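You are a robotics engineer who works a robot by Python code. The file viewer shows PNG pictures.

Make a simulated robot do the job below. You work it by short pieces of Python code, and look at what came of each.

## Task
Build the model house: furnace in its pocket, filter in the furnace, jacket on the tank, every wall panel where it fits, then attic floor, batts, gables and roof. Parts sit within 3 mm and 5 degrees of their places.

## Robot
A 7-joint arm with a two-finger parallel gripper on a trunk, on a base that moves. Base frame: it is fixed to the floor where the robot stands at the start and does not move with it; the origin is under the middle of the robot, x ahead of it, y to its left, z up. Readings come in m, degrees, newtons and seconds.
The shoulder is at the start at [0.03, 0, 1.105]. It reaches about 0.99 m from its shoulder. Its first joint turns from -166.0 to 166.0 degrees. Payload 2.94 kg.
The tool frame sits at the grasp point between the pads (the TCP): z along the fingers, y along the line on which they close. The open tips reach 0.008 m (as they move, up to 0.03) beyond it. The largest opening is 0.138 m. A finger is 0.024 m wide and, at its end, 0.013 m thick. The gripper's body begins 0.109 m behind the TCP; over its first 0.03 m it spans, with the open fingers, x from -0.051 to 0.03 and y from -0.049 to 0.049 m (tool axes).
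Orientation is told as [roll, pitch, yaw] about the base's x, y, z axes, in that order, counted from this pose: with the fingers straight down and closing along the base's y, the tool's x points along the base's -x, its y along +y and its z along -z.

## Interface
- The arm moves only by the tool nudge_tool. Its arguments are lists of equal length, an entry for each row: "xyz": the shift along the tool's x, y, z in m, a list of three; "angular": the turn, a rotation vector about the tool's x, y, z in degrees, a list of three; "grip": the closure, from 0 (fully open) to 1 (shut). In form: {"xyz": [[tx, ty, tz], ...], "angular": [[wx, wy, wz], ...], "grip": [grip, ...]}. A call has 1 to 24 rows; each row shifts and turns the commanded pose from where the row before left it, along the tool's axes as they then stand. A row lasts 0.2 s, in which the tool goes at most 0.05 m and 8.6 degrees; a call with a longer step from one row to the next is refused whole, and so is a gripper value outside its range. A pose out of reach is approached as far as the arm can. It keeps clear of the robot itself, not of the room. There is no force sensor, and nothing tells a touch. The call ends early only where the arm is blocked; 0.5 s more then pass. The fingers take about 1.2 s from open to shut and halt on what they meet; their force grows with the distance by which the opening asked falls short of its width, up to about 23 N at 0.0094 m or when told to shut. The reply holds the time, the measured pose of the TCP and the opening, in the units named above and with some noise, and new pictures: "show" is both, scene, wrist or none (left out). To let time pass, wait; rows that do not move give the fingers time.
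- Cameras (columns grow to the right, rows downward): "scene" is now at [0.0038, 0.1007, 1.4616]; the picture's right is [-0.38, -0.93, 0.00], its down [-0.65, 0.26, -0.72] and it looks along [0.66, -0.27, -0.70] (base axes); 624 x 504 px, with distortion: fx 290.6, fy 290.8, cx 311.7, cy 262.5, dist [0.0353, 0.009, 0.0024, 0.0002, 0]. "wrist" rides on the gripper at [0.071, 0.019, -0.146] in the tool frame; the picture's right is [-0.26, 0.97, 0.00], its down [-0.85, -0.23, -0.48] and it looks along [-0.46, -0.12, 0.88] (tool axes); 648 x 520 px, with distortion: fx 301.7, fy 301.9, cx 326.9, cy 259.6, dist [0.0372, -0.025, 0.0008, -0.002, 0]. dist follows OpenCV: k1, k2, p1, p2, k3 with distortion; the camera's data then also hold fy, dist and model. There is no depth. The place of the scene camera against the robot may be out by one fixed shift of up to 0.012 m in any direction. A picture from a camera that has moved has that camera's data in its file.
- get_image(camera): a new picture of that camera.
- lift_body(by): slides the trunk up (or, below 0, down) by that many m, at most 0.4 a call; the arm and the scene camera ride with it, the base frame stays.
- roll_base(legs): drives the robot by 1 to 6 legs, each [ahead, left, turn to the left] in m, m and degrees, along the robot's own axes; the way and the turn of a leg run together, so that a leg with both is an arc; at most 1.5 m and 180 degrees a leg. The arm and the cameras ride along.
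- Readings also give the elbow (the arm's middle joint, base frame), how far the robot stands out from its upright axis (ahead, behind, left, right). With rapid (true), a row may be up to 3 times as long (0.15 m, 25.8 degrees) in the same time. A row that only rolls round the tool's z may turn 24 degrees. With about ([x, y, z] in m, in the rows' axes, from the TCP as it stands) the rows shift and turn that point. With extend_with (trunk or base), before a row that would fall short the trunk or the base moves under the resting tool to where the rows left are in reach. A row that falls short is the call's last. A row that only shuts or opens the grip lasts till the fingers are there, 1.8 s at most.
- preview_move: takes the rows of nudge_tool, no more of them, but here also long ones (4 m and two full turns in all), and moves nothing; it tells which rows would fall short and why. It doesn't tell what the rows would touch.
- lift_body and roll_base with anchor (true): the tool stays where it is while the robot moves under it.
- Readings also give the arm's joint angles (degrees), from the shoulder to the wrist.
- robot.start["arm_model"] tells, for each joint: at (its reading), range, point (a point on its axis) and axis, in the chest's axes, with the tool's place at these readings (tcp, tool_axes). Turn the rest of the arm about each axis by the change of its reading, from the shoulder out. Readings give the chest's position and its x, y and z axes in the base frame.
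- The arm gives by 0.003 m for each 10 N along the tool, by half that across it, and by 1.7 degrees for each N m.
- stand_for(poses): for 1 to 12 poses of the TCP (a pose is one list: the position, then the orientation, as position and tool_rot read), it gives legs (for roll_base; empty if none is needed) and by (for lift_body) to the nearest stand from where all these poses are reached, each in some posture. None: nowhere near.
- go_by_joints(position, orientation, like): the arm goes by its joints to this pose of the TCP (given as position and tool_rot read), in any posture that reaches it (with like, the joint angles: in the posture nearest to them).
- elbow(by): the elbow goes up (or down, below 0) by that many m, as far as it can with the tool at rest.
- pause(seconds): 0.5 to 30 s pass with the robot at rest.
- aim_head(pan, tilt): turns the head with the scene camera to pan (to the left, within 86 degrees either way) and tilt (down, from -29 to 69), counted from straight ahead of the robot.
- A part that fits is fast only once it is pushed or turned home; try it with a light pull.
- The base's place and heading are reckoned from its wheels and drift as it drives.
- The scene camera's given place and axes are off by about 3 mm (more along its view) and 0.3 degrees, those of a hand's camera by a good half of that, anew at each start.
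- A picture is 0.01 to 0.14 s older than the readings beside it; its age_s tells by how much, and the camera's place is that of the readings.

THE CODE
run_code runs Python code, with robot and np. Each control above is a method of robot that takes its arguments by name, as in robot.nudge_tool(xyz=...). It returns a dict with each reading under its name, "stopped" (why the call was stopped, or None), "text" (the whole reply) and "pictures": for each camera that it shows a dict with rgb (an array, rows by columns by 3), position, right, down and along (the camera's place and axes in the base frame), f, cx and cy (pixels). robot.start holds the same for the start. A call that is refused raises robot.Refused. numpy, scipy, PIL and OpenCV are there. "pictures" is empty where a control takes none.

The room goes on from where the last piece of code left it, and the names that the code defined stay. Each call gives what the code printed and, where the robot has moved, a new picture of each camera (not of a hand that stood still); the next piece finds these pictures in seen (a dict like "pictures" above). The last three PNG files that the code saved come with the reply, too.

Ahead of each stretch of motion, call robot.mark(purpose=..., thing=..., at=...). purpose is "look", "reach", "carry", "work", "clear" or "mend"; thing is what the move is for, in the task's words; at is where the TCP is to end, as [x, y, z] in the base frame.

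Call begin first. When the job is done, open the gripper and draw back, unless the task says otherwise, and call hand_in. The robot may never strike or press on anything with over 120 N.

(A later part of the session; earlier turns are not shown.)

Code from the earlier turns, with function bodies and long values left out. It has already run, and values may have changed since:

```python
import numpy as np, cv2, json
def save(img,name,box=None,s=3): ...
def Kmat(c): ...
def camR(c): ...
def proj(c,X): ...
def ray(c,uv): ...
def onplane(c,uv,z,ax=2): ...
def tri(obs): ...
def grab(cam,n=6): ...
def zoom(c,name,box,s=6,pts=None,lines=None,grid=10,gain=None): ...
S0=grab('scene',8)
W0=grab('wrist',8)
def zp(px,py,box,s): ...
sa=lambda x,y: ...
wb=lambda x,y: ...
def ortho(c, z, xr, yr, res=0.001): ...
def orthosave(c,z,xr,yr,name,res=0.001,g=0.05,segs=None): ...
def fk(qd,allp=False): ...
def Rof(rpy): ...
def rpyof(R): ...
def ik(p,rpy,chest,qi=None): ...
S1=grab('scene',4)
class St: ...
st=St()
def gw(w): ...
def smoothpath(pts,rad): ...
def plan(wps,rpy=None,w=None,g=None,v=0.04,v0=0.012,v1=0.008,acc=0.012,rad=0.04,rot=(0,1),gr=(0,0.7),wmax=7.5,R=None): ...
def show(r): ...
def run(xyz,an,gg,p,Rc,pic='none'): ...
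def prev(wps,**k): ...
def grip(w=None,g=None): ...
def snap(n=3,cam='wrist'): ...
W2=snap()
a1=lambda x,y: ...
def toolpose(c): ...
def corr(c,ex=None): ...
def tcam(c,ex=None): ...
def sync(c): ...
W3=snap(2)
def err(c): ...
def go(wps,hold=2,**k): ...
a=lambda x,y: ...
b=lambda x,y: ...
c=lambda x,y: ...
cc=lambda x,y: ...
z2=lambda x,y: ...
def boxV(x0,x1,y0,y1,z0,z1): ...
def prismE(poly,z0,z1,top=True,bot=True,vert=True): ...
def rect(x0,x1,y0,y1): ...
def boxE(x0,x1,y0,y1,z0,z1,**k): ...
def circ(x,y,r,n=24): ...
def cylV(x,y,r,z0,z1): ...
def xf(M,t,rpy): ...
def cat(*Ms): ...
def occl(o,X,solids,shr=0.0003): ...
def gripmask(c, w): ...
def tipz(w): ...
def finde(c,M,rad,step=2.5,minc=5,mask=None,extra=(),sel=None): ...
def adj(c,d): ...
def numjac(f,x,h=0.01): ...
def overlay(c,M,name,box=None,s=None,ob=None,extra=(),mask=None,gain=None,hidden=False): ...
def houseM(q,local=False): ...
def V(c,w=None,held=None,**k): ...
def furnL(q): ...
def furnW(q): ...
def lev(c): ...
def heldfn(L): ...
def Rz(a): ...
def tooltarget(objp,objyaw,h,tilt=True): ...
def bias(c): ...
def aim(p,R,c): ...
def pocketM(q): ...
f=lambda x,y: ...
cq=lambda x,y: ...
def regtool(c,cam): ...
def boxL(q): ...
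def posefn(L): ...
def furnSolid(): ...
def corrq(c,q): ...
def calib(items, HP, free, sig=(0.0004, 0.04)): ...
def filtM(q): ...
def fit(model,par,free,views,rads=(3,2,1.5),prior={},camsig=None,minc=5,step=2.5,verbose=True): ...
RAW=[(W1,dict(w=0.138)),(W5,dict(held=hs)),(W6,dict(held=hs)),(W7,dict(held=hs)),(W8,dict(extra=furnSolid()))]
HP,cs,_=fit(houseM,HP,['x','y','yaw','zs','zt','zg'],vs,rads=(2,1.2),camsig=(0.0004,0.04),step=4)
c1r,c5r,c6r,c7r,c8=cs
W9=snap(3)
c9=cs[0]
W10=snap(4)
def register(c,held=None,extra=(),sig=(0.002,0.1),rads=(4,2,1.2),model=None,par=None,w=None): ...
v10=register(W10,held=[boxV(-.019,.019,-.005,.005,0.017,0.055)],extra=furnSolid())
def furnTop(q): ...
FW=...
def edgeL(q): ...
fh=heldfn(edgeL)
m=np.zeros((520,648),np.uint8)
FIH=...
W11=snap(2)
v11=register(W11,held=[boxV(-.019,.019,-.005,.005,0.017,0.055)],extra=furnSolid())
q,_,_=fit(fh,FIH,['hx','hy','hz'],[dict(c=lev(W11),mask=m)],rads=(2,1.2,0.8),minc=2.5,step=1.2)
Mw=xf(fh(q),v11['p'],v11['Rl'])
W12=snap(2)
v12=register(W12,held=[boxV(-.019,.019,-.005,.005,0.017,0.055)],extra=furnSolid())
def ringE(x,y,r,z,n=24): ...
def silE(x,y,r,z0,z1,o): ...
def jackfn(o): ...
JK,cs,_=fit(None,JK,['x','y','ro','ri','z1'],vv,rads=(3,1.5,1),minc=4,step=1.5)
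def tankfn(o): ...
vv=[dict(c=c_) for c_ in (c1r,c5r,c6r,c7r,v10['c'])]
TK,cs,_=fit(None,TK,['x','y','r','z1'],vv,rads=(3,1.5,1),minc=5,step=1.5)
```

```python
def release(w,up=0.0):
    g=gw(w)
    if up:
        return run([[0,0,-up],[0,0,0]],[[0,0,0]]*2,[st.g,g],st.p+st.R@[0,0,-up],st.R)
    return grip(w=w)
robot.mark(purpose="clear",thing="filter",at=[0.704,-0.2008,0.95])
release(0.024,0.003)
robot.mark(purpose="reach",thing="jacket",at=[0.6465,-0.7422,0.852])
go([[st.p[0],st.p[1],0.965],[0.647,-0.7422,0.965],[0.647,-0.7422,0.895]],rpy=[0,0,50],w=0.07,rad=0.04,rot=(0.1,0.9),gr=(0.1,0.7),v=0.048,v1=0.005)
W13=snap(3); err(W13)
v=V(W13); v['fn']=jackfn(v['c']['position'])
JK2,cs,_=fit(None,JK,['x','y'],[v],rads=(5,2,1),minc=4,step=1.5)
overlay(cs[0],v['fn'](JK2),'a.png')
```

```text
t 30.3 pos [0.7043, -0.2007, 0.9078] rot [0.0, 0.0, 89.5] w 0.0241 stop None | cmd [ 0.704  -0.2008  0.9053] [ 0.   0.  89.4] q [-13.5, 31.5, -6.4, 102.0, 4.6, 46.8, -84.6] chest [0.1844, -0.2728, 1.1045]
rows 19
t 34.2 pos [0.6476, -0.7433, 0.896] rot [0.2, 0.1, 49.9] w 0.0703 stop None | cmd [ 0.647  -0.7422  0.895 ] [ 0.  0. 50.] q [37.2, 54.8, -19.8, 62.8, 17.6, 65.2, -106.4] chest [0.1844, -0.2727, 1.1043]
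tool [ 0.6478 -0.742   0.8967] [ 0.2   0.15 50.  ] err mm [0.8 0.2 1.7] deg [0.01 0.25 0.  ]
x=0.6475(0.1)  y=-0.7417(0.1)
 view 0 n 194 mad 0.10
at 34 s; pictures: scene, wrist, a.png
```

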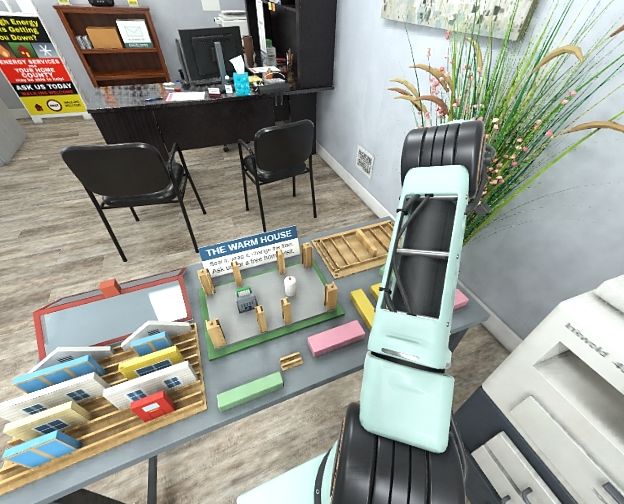

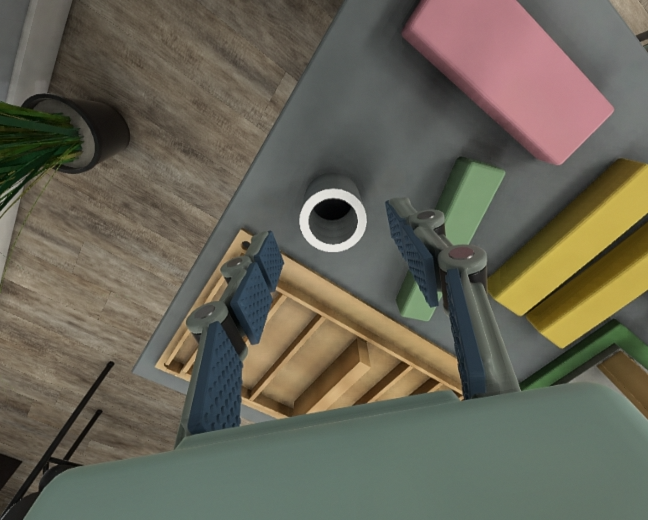

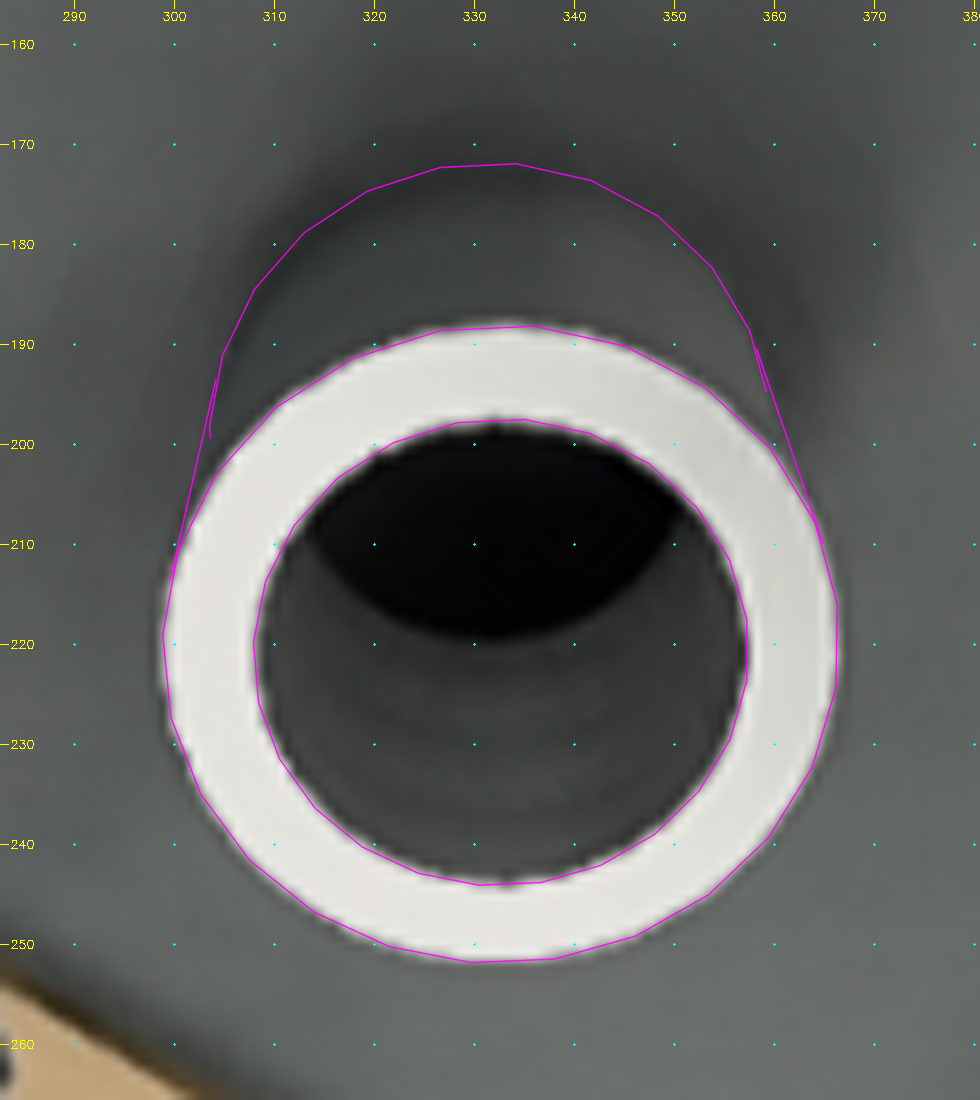

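```python
go([st.p+[-0.0003,0.0002,-0.0445]],w=0.064,v=0.016,v0=0.008,v1=0.004,acc=0.006,hold=1)
r=grip(w=0.033)
W14=snap(2)
assert 0.04<r['width']<0.05
robot.mark(purpose="carry",thing="jacket",at=[TK['x'],TK['y'],0.87])
go([[st.p[0],st.p[1],0.985],[TK['x']+0.0007,TK['y']-0.0003,0.985],[TK['x']+0.0007,TK['y']-0.0003,0.94]],rpy=[0,0,89.4],rad=[0.09,0.03],v=0.045,v0=0.008,v1=0.005,rot=(0.15,0.85),hold=3)
W15=snap(4)
hj=[cylV(0,0,0.025,0.002,0.054)]
v15=register(W15,held=hj,extra=furnSolid())
def jackH(q):
    E,S=jackfn(lev(W15)['position']-[q['hx'],q['hy'],0])(dict(q,x=0,y=0,z0=0,z1=q['H']))
    E=np.concatenate([E,ringE(0,0,q['ri'],0)])
    return xf((E,S),[q['hx'],q['hy'],q['hz']],[q['rolh'],q['pith'],0])
JH=dict(ro=JK['ro'],ri=JK['ri'],H=0.048,hx=0,hy=0,hz=-0.0515,rolh=0,pith=0,yawh=0)
JH,_,_=fit(jackH,JH,['hx','hy','hz','rolh','pith'],[dict(c=lev(W15))],rads=(3,1.5,1),minc=4,step=1.5,prior=dict(rolh=0.5,pith=1))
Mw=xf(jackH(JH),v15['p'],v15['Rl']); print('bottom',v15['p']+v15['Rl']@[JH['hx'],JH['hy'],JH['hz']],'tank',TK)
overlay(v15['c'],cat(Mw,tankfn(v15['c']['position'])(TK)),'a.png',(270,150,400,310))
```

```text
rows 6
t 35.5 pos [0.646, -0.741, 0.8504] rot [0.2, 0.1, 50.1] w 0.0645 stop None | cmd [ 0.6467 -0.742   0.8505] [ 0.  0. 50.] q [37.5, 57.9, -18.6, 64.6, 17.9, 60.3, -106.8] chest [0.1845, -0.2728, 1.1043]
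t 36.3 pos [0.646, -0.7409, 0.8505] rot [0.2, 0.1, 50.1] w 0.046 stop None | cmd [ 0.6467 -0.742   0.8505] [ 0.  0. 50.] q [37.5, 57.9, -18.6, 64.6, 18.0, 60.3, -106.8] chest [0.1844, -0.2727, 1.1043]
rows 19
t 40.2 pos [0.7031, -0.326, 0.9393] rot [0.1, 0.0, 89.3] w 0.046 stop None | cmd [ 0.7026 -0.3267  0.94  ] [ 0.   0.  89.4] q [-1.2, 28.2, -9.3, 101.3, 5.6, 51.0, -100.0] chest [0.1845, -0.2728, 1.1049]
 view 0 n 1214 mad 0.26 [-0.6 -0.4  0.8] [0.07 0.05 0.04]
 tool [ 0.7019 -0.3266  0.9401] [ 2.600e-01 -6.000e-02  8.941e+01] vs cmd mm [-0.7  0.1  0.1] [0.06 0.25 0.01]
hx=-0.0003(0.2)  hy=-0.0004(0.1)  hz=-0.0514(0.2)  rolh=-0.01(0.19)  pith=-0.19(0.18)
 view 0 n 268 mad 0.12
bottom [ 0.70214396 -0.32690081  0.88877456] tank {'x': np.float64(0.7019386075397039), 'y': np.float64(-0.3264084151151673), 'r': np.float64(0.015939429387634076), 'z1': np.float64(0.8679676618900809)}
at 40 s; pictures: scene, wrist, a.png
```

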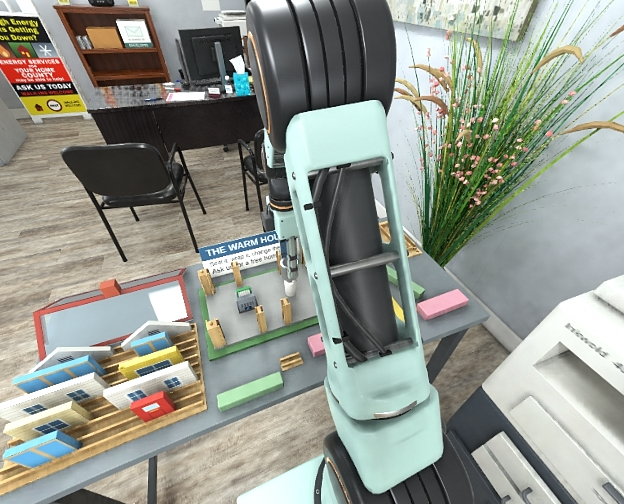

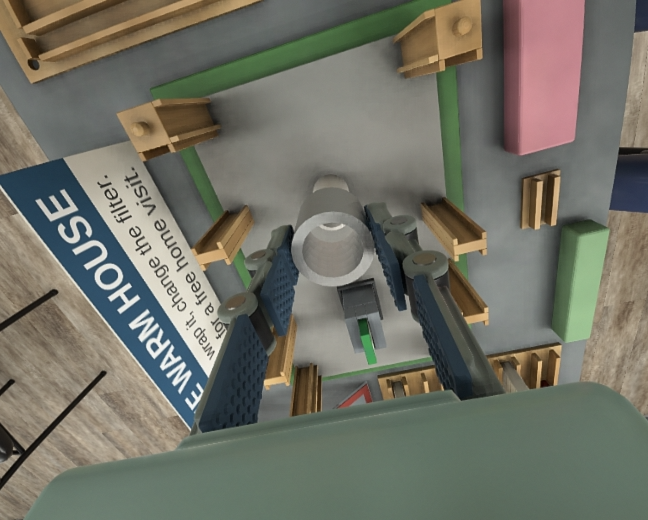

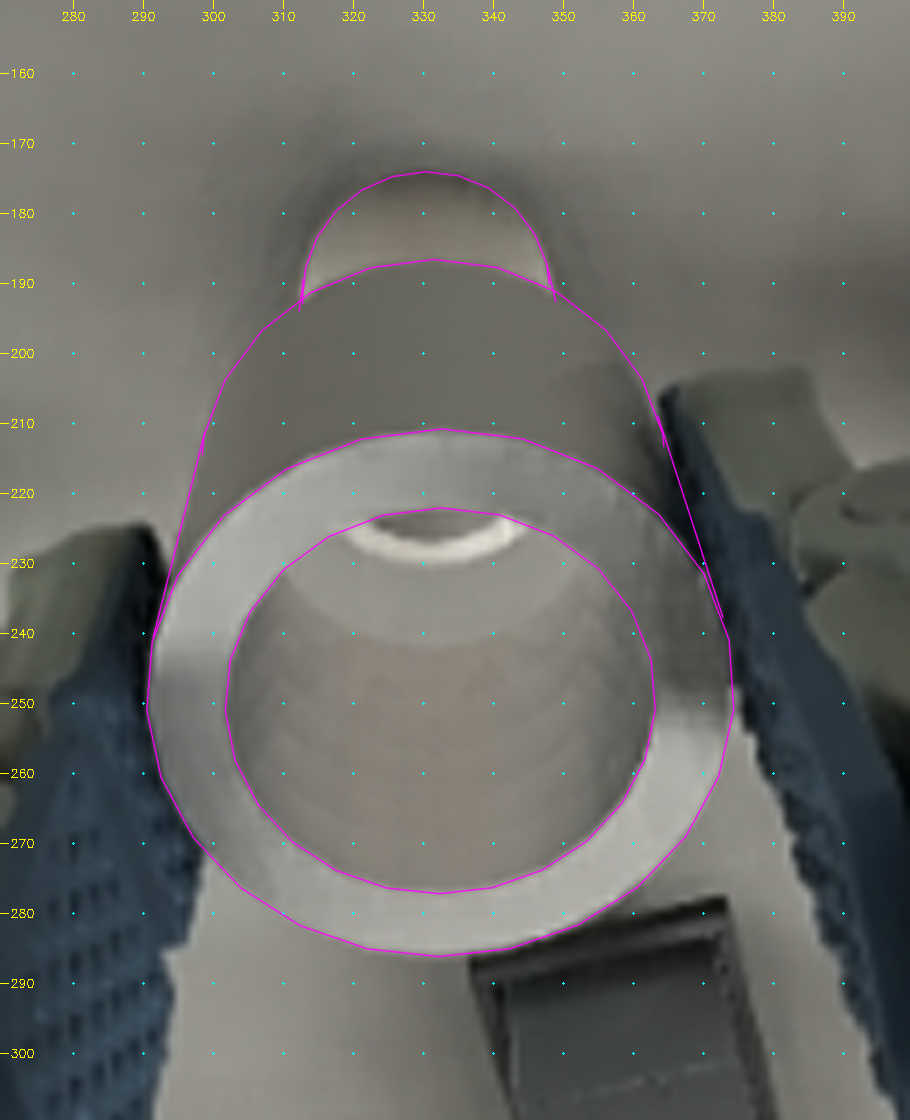

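```python
go([st.p+[-0.0002,0.0005,-0.012],st.p+[-0.0002,0.0005,-0.0708]],v=0.008,v0=0.005,v1=0.003,acc=0.002,rad=0.003,hold=2)
W16=snap(3)
v16=register(W16,held=hj,extra=furnSolid())
q,_,_=fit(jackH,JH,['hx','hy','hz'],[dict(c=lev(W16))],rads=(3,1.5,1),minc=4,step=1.5)
print('bottom',v16['p']+v16['Rl']@[q['hx'],q['hy'],q['hz']])
zoom(W16,'a.png',(270,150,400,310),7)
```

```text
rows 13
t 42.9 pos [0.7029, -0.3259, 0.8693] rot [0.1, 0.0, 89.3] w 0.046 stop None | cmd [ 0.7024 -0.3262  0.8692] [ 0.   0.  89.4] q [0.1, 35.0, -7.7, 103.8, 6.6, 41.7, -100.7] chest [0.1845, -0.2728, 1.1049]
 view 0 n 1558 mad 0.28 [-0.1 -1.5  0.6] [ 0.07  0.13 -0.01]
 tool [ 0.7007 -0.3262  0.8697] [ 0.27 -0.11 89.37] vs cmd mm [-1.7  0.   0.5] [ 0.11  0.26 -0.03]
hx=-0.0003(0.1)  hy=-0.0005(0.1)  hz=-0.0513(0.3)
 view 0 n 257 mad 0.14
bottom [ 0.70097181 -0.32643604  0.81834451]
at 43 s; pictures: scene, wrist, a.png
```

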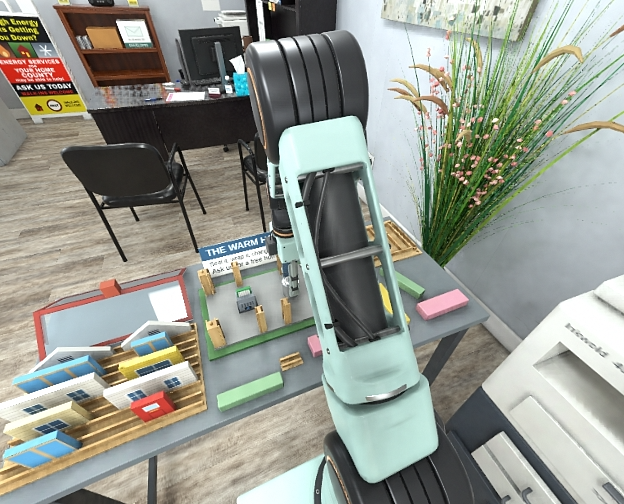

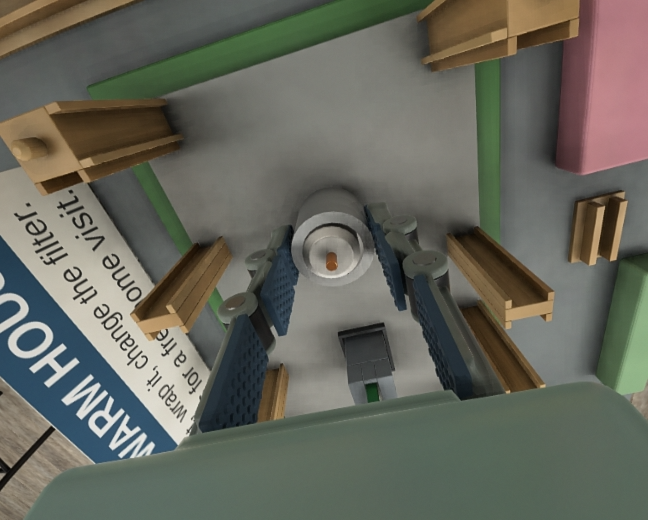

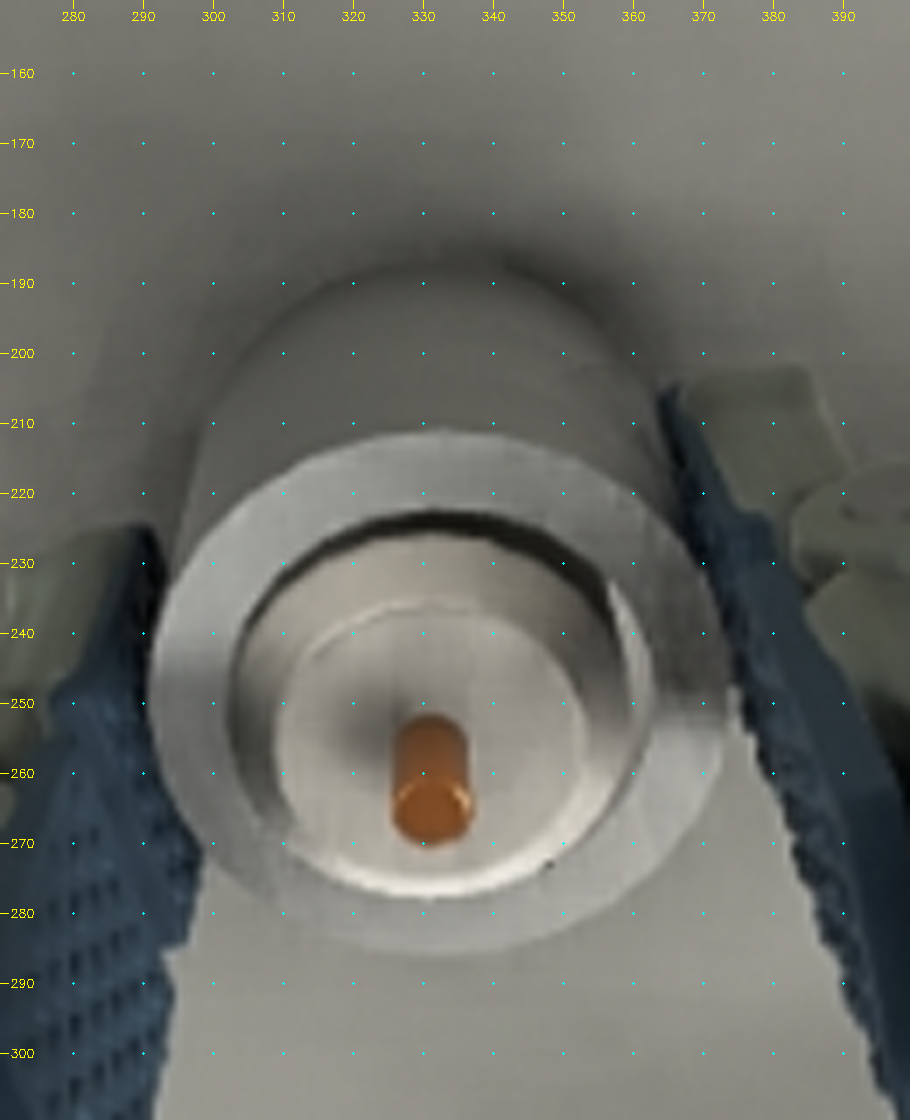

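```python
hf=[boxV(-.019,.019,-.005,.005,0.017,0.055)]
RAW+= [(W9,dict(extra=furnSolid())),(W10,dict(held=hf,extra=furnSolid())),(W12,dict(held=hf,extra=furnSolid())),(W15,dict(held=hj,extra=furnSolid())),(W16,dict(held=hj,extra=furnSolid()))]
vs=[V(c,**k) for c,k in RAW]
q,cs,_=fit(houseM,HP,['x','y','yaw','zs','zt','zg','ax','ay','y1','y2','y3','y4','sx','sy','gx','gy','P','G','lip','web'],vs,rads=(3,1.5,1.0),camsig=(0.0006,0.05),step=4,prior=dict(ay=0.001))
overlay(cs[-1],houseM(q),'a.png',(0,0,648,420),2.3,extra=furnSolid())
HQ=q
```

```text
x=0.7027(0.2)  y=-0.2611(0.2)  yaw=-0.58(0.02)  zs=0.8176(0.4)  zt=0.8980(0.3)  zg=0.8089(0.4)  ax=0.0874(0.1)  ay=0.1499(0.2)  y1=0.0399(0.1)  y2=-0.0250(0.1)  y3=0.0648(0.1)  y4=-0.0650(0.1)  sx=0.0998(0.1)  sy=0.1627(0.2)  gx=0.1174(0.2)  gy=0.1796(0.2)  P=0.0219(0.0)  G=0.0161(0.0)  lip=0.0049(0.0)  web=0.0079(0.0)
 view 0 n 498 mad 0.13 [-0.3  0.   0. ] [ 0.01  0.03 -0.01]
 view 1 n 1121 mad 0.19 [0.5 0.2 0.1] [ 0.08 -0.02  0.05]
 view 2 n 1394 mad 0.16 [-0.3 -0.2 -0.7] [0.02 0.02 0.03]
 view 3 n 1411 mad 0.17 [ 0.1  0.1 -0. ] [-0.01  0.04 -0.04]
 view 4 n 821 mad 0.17 [ 0.2 -0.2  0. ] [-0.02  0.12  0.  ]
 view 5 n 383 mad 0.21 [ 0.8  0.3 -0.7] [ 0.03 -0.01  0.02]
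 view 6 n 800 mad 0.18 [0.7 0.  0.7] [ 0.02 -0.   -0.02]
 view 7 n 861 mad 0.18 [-0.7  0.2  0.5] [ 0.02  0.05 -0.06]
 view 8 n 781 mad 0.19 [-0.6  0.2  0.2] [0.05 0.02 0.04]
 view 9 n 1032 mad 0.20 [-0.4 -0.8  0. ] [0.01 0.02 0.  ]
at 43 s; pictures: a.png
```

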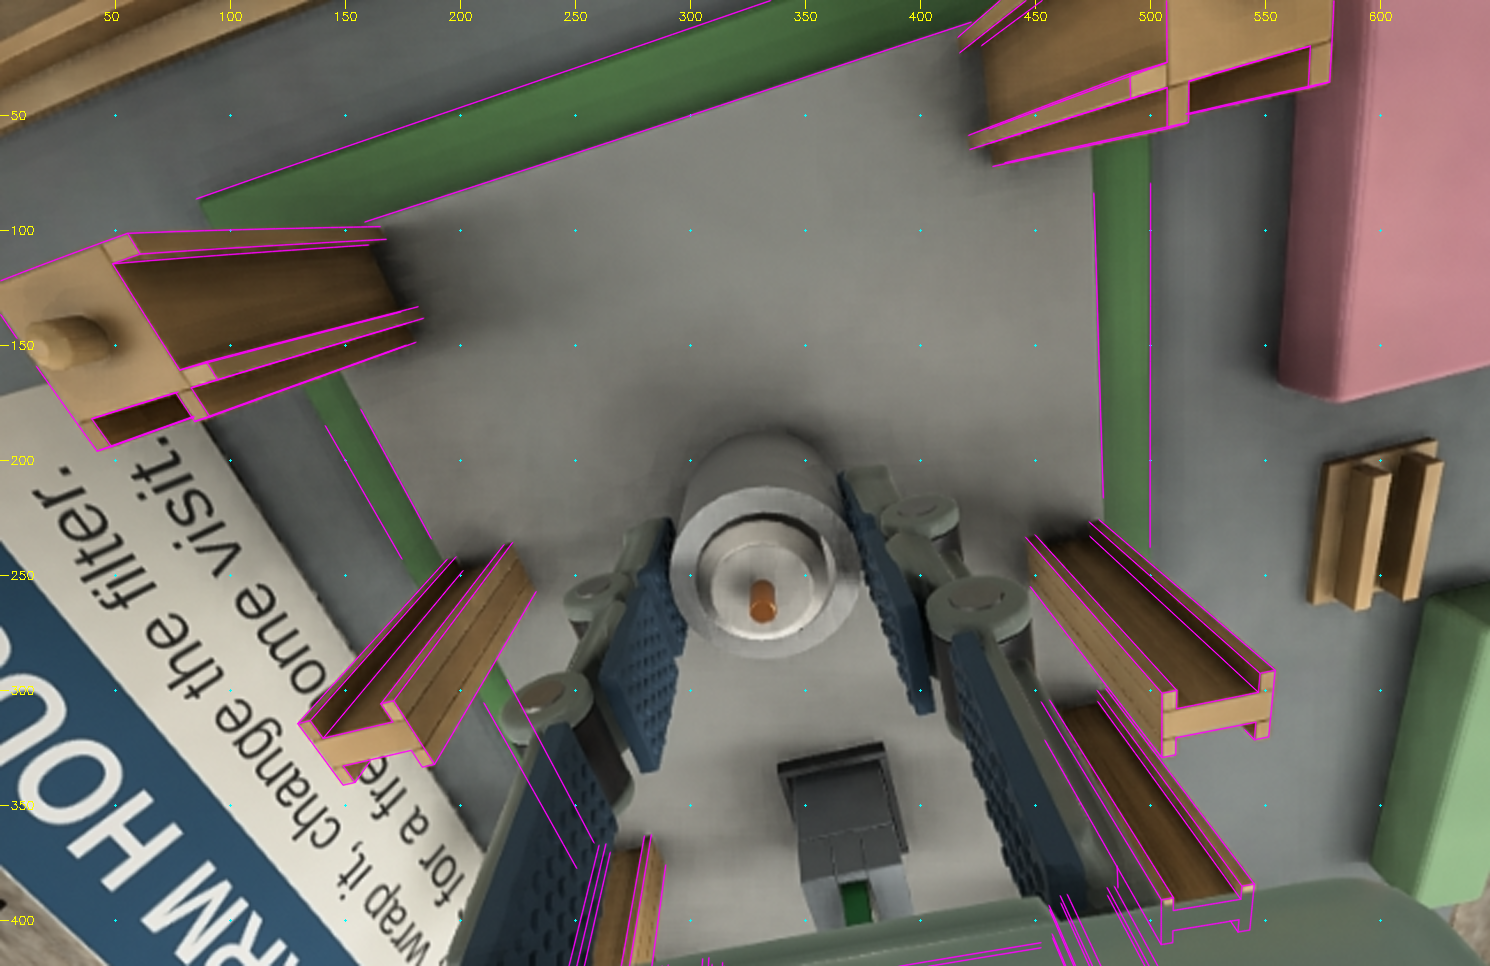

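```python
houseM0=houseM
def houseM(q,local=False):
    E,S=houseM0(q,True); E=E.copy(); S=list(S)
    E[-4:]=boxE(-q['gx0'],q['gx1'],-q['gy0'],q['gy1'],0.8,q['zg'],bot=False,vert=False); S[-2]=boxV(-q['gx0'],q['gx1'],-q['gy0'],q['gy1'],0.79,q['zg'])
    S[-1]=cylV(-0.0005,-0.065,0.024,q['zs'],0.875)
    return (E,S) if local else xf((E,S),[q['x'],q['y'],0],[0,0,q['yaw']])
HQ.update(gx0=0.1185,gx1=0.1225,gy0=0.1795,gy1=0.1805,zg=0.8075,ax=0.0875,ay=0.15,y1=0.04,y2=-0.025,y3=0.065,y4=-0.065)
q,cs,_=fit(houseM,HQ,['x','y','yaw','zs','zt','zg','sx','sy','gx0','gx1','gy0','gy1','P','G','lip','web'],vs,rads=(3,1.5,1.0),camsig=(0.0006,0.05),step=4)
HP=q; CR=cs; c1r=cs[0]
_,c0s,_=fit(houseM,HP,[],[dict(V(W0,0.138),sig=(0.005,0.3))],rads=(3,2,1.2)); c0r=c0s[0]
_,cS,_=fit(houseM,HP,[],[dict(c=S1,sig=(0.01,0.4))],rads=(3,2,1.2)); cS1=cS[0]
_,cS,_=fit(houseM,HP,[],[dict(c=S0,sig=(0.01,0.4))],rads=(3,2,1.2)); cS0=cS[0]
orthosave(cS0,0.886,(0.44,0.76),(-0.1,0.32),'a.png',0.0003,0.02)
orthosave(cS1,0.886,(0.44,0.76),(-0.1,0.32),'b.png',0.0003,0.02)
orthosave(c0r,0.886,(0.44,0.76),(-0.1,0.32),'c.png',0.0003,0.02)
```

```text
x=0.7028(0.2)  y=-0.2612(0.2)  yaw=-0.58(0.02)  zs=0.8173(0.2)  zt=0.8978(0.2)  zg=0.8088(0.2)  sx=0.0999(0.0)  sy=0.1628(0.0)  gx0=0.1175(0.0)  gx1=0.1173(0.1)  gy0=0.1799(0.1)  gy1=0.1795(0.1)  P=0.0219(0.0)  G=0.0161(0.0)  lip=0.0049(0.0)  web=0.0080(0.0)
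 view 0 n 497 mad 0.13 [-0.4 -0.1  0.2] [ 0.01  0.02 -0.01]
 view 1 n 1118 mad 0.18 [0.5 0.3 0.1] [ 0.07 -0.03  0.05]
 view 2 n 1374 mad 0.17 [-0.3 -0.1 -0.8] [-0.01  0.01  0.03]
 view 3 n 1411 mad 0.19 [ 0.1  0.3 -0.2] [-0.03  0.03 -0.04]
 view 4 n 824 mad 0.16 [ 0.  -0.2  0. ] [-0.04  0.11 -0.01]
 view 5 n 356 mad 0.19 [ 0.7  0.3 -0.8] [ 0.03 -0.01  0.02]
 view 6 n 798 mad 0.17 [0.8 0.1 0.7] [ 0.02 -0.01 -0.01]
 view 7 n 857 mad 0.17 [-0.6  0.2  0.5] [ 0.02  0.04 -0.05]
 view 8 n 783 mad 0.19 [-0.5  0.1  0.2] [0.04 0.02 0.04]
 view 9 n 1030 mad 0.19 [-0.3 -0.9  0. ] [ 0.    0.01 -0.  ]
 view 0 n 923 mad 0.17 [-0.7 -2.1 -0.5] [ 0.1  -0.05  0.11]
 view 0 n 610 mad 0.32 [-7.1 -6.5 -6. ] [ 0.06 -0.44  0.1 ]
 view 0 n 464 mad 0.35 [ 6.  -7.7 -7.4] [-0.13  0.2   0.01]
at 43 s; pictures: a.png, b.png, c.png
```

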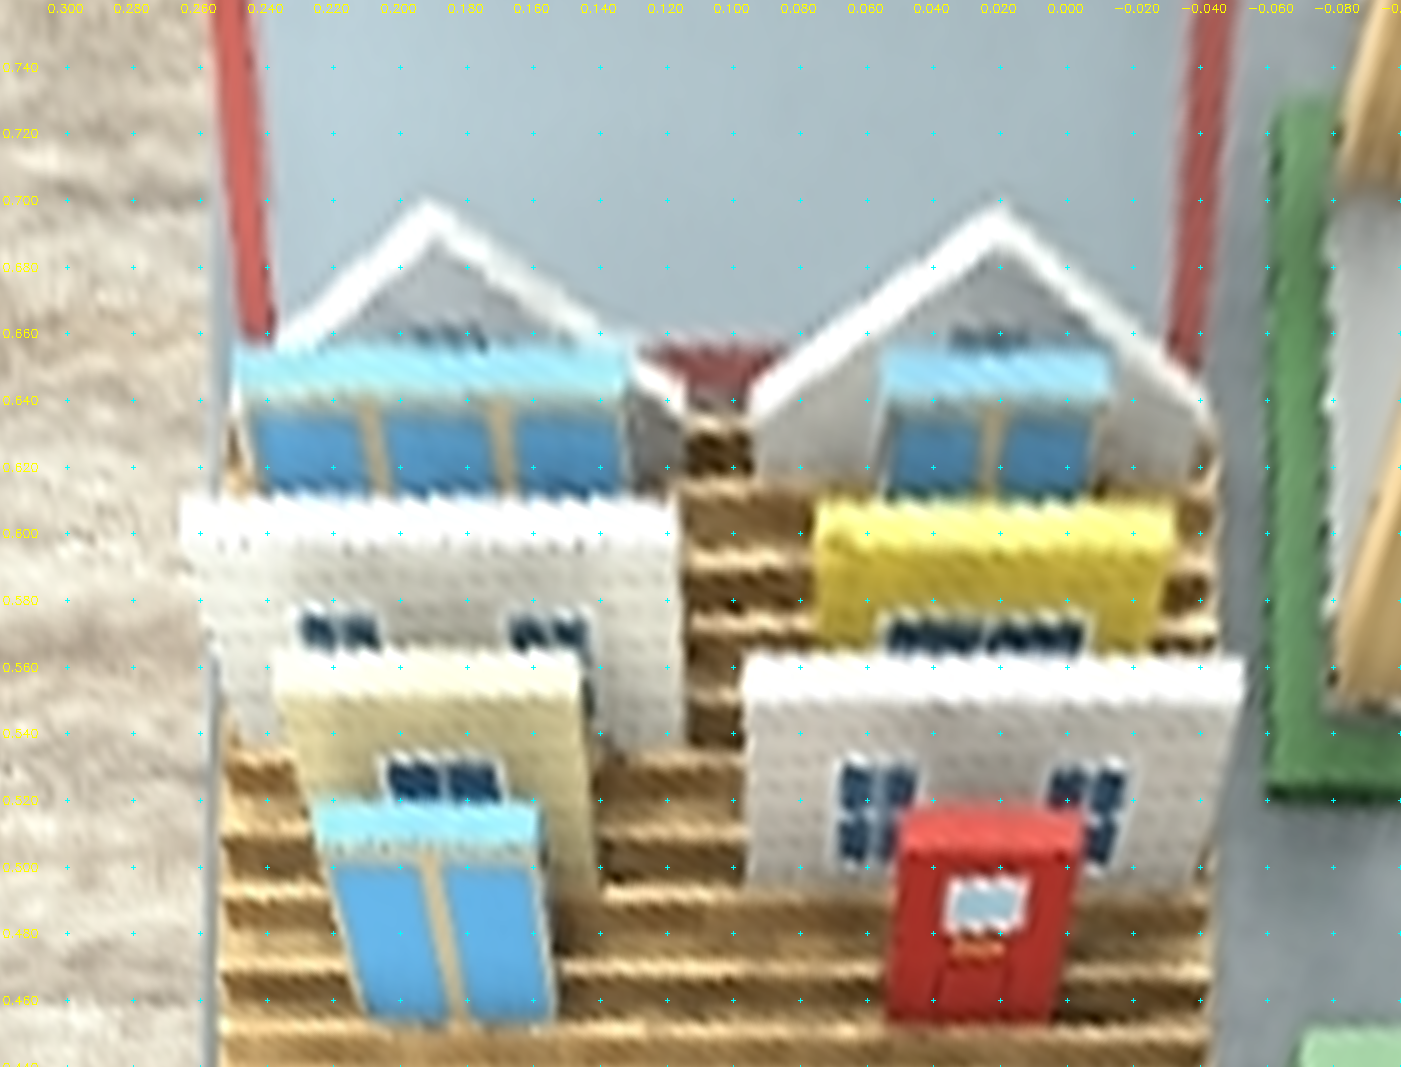

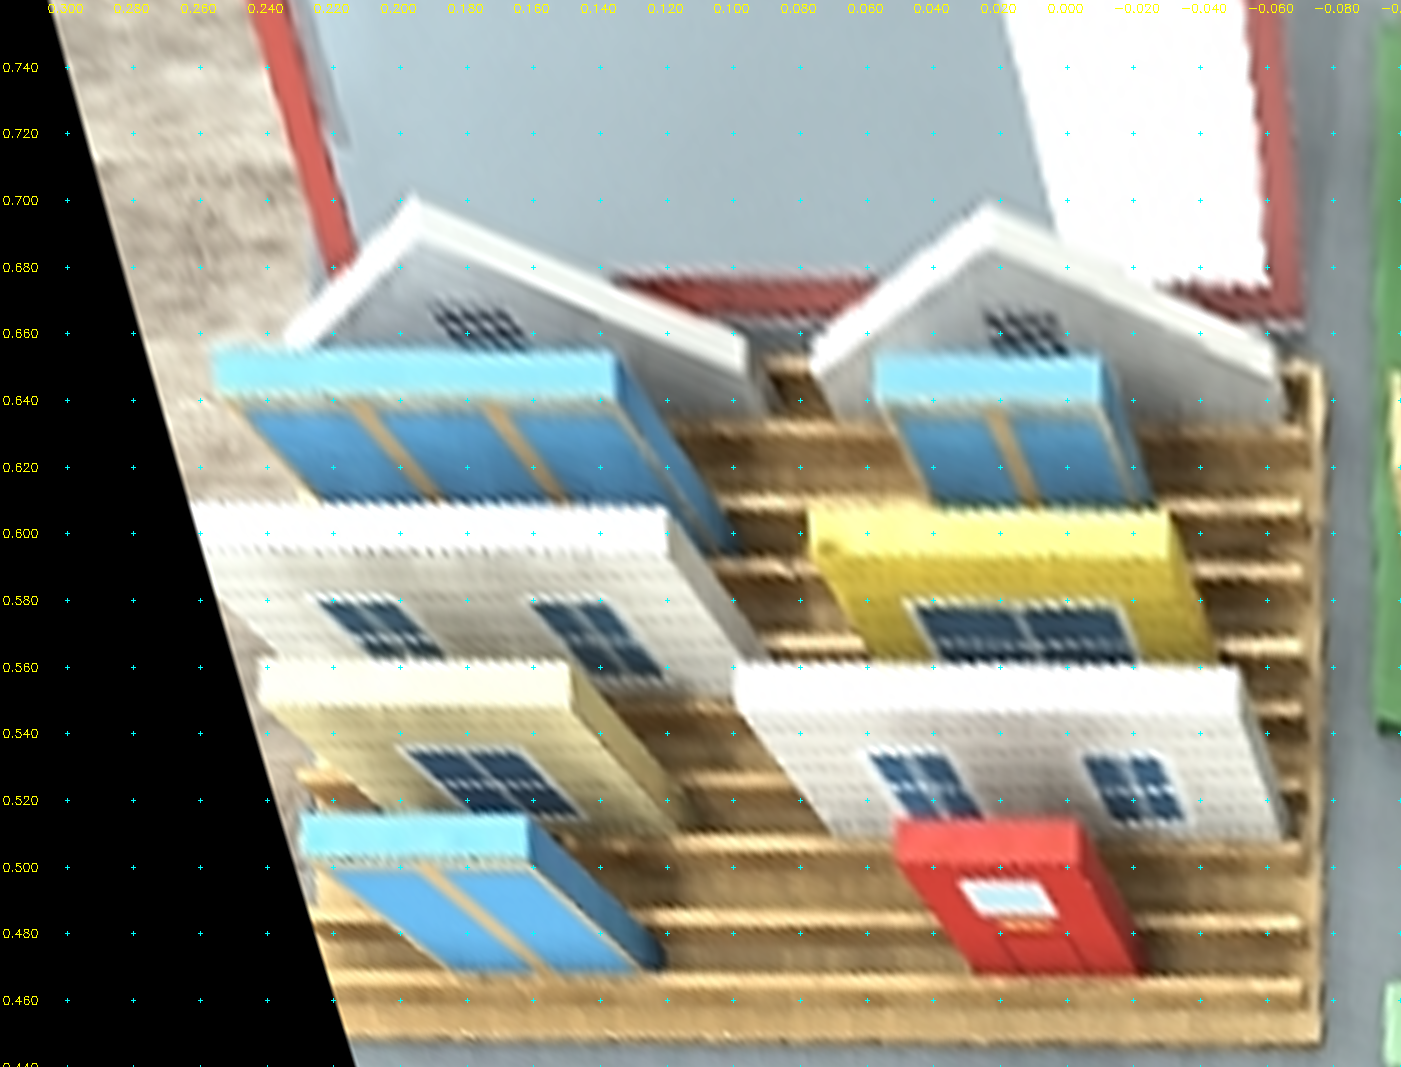

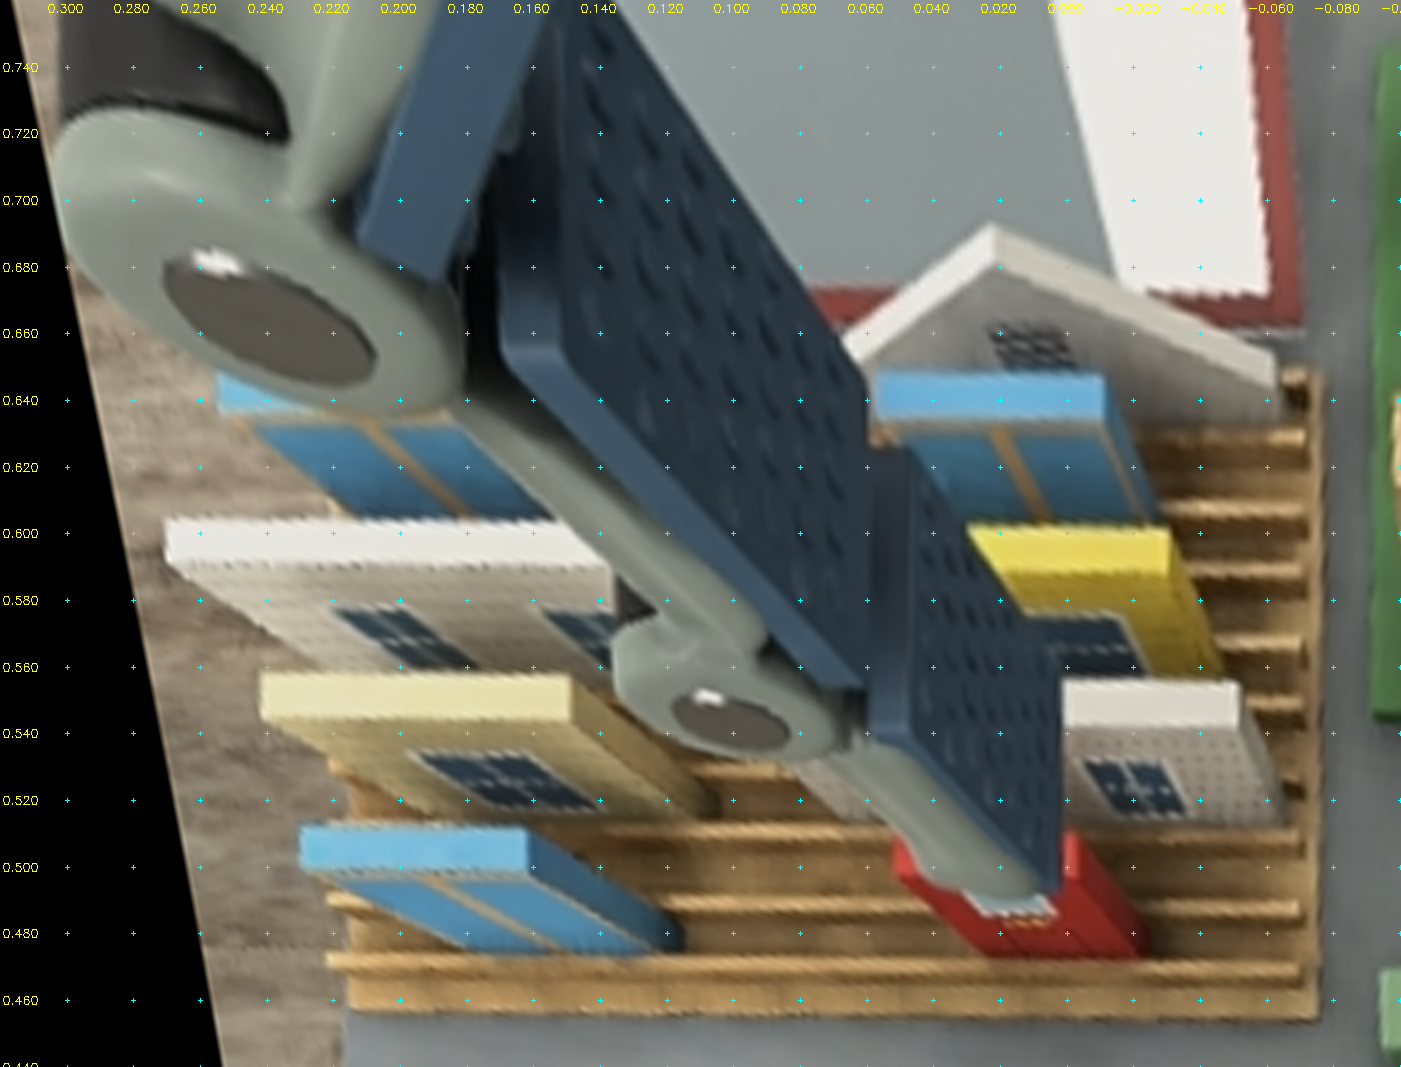

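```python
PW={'door':0.055,'whiteR':0.151,'yellow':0.108,'blueR':0.068,'blueL':0.068,'pale':0.093,'whiteL':0.151,'blueLong':0.120}
PROW={'door':(0,0),'whiteR':(1,0),'yellow':(2,0),'blueR':(3,0),'blueL':(0,1),'pale':(1,1),'whiteL':(2,1),'blueLong':(3,1)}
INRACK=list(PW)
RP=dict(T=0.014,ztop=0.884,yaw=-0.58,zb=0.805)
for k,(i,j) in PROW.items(): RP['x_'+k]=0.5055+0.045*i+0.0017*j; RP['y_'+k]=0.0235+0.171*j+0.0*i; RP['w_'+k]=PW[k]
def rackPanels(q,names=None):
    Ms=[]
    for k in (INRACK if names is None else names):
        a_=q['T']/2;b_=q['w_'+k]/2
        Ms.append(xf((boxE(-a_,a_,-b_,b_,q['zb']+0.02,q['ztop'],bot=False),[boxV(-a_,a_,-b_,b_,q['zb'],q['ztop'])]),[q['x_'+k],q['y_'+k],0],[0,0,q['yaw']]))
    return cat(*Ms)
hsol=houseM(HP)[1]
vv=[dict(c=c0r,mask=gripmask(W0,0.138)),dict(c=c1r),dict(c=v10['c'],mask=v10['mask'],extra=hsol),dict(c=v12['c'],mask=v12['mask'],extra=hsol),dict(c=CR[1],extra=hsol),dict(c=cS1,sig=(0.006,0.3),w=0.7),dict(c=cS0,sig=(0.006,0.3),w=0.7)]
RP,cs,_=fit(rackPanels,RP,['T','ztop']+['x_'+k for k in PW]+['y_'+k for k in PW],vv,rads=(3,2,1.2))
RP,cs,_=fit(rackPanels,RP,['T','ztop','yaw']+['x_'+k for k in PW]+['y_'+k for k in PW]+['w_'+k for k in PW],[dict(v,c=c_) for v,c_ in zip(vv,cs)],rads=(1.2,1))
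overlay(cs[0],rackPanels(RP),'a.png'); overlay(cs[2],rackPanels(RP),'b.png',(370,250,648,420),5); zoom(W11,'c.png',(370,250,648,420),5)
```

```text
T=0.0138(0.1)  ztop=0.8859(0.1)  x_door=0.5040(0.2)  x_whiteR=0.5496(0.1)  x_yellow=0.5955(0.2)  x_blueR=0.6415(0.1)  x_blueL=0.5061(0.2)  x_pale=0.5513(0.2)  x_whiteL=0.5977(0.3)  x_blueLong=0.6432(0.5)  y_door=0.0244(0.3)  y_whiteR=0.0237(0.2)  y_yellow=0.0235(0.4)  y_blueR=0.0228(0.2)  y_blueL=0.1966(0.4)  y_pale=0.1956(0.4)  y_whiteL=0.1953(0.5)  y_blueLong=0.1950(0.7)
 view 0 n 293 mad 0.17
 view 1 n 88 mad 0.22
 view 2 n 141 mad 0.15
 view 3 n 117 mad 0.18
 view 4 n 78 mad 0.30
 view 5 n 551 mad 0.15 [-0.7 -0.2  0.4] [0.06 0.28 0.  ]
 view 6 n 356 mad 0.12 [-10.8   1.6   4.7] [ 0.09  0.04 -0.01]
T=0.0138(0.1)  ztop=0.8859(0.1)  yaw=-0.54(0.13)  x_door=0.5039(0.2)  x_whiteR=0.5495(0.2)  x_yellow=0.5955(0.2)  x_blueR=0.6415(0.1)  x_blueL=0.5062(0.2)  x_pale=0.5514(0.2)  x_whiteL=0.5977(0.3)  x_blueLong=0.6433(0.5)  y_door=0.0242(0.3)  y_whiteR=0.0239(0.4)  y_yellow=0.0236(0.5)  y_blueR=0.0232(0.5)  y_blueL=0.1968(0.4)  y_pale=0.1959(0.4)  y_whiteL=0.1955(0.5)  y_blueLong=0.1946(0.7)  w_door=0.0543(0.6)  w_whiteR=0.1513(0.7)  w_yellow=0.1082(0.9)  w_blueR=0.0688(1.0)  w_blueL=0.0674(0.6)  w_pale=0.0923(0.7)  w_whiteL=0.1508(0.8)  w_blueLong=0.1187(1.1)
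 view 0 n 293 mad 0.16
 view 1 n 88 mad 0.23
 view 2 n 141 mad 0.13
 view 3 n 117 mad 0.19
 view 4 n 79 mad 0.30
 view 5 n 550 mad 0.14 [ 0.7 -0.1  1.1] [ 0.01  0.11 -0.02]
 view 6 n 355 mad 0.13 [-2.3  0.   2. ] [ 0.02 -0.01 -0.01]
at 43 s; pictures: a.png, b.png, c.png
```

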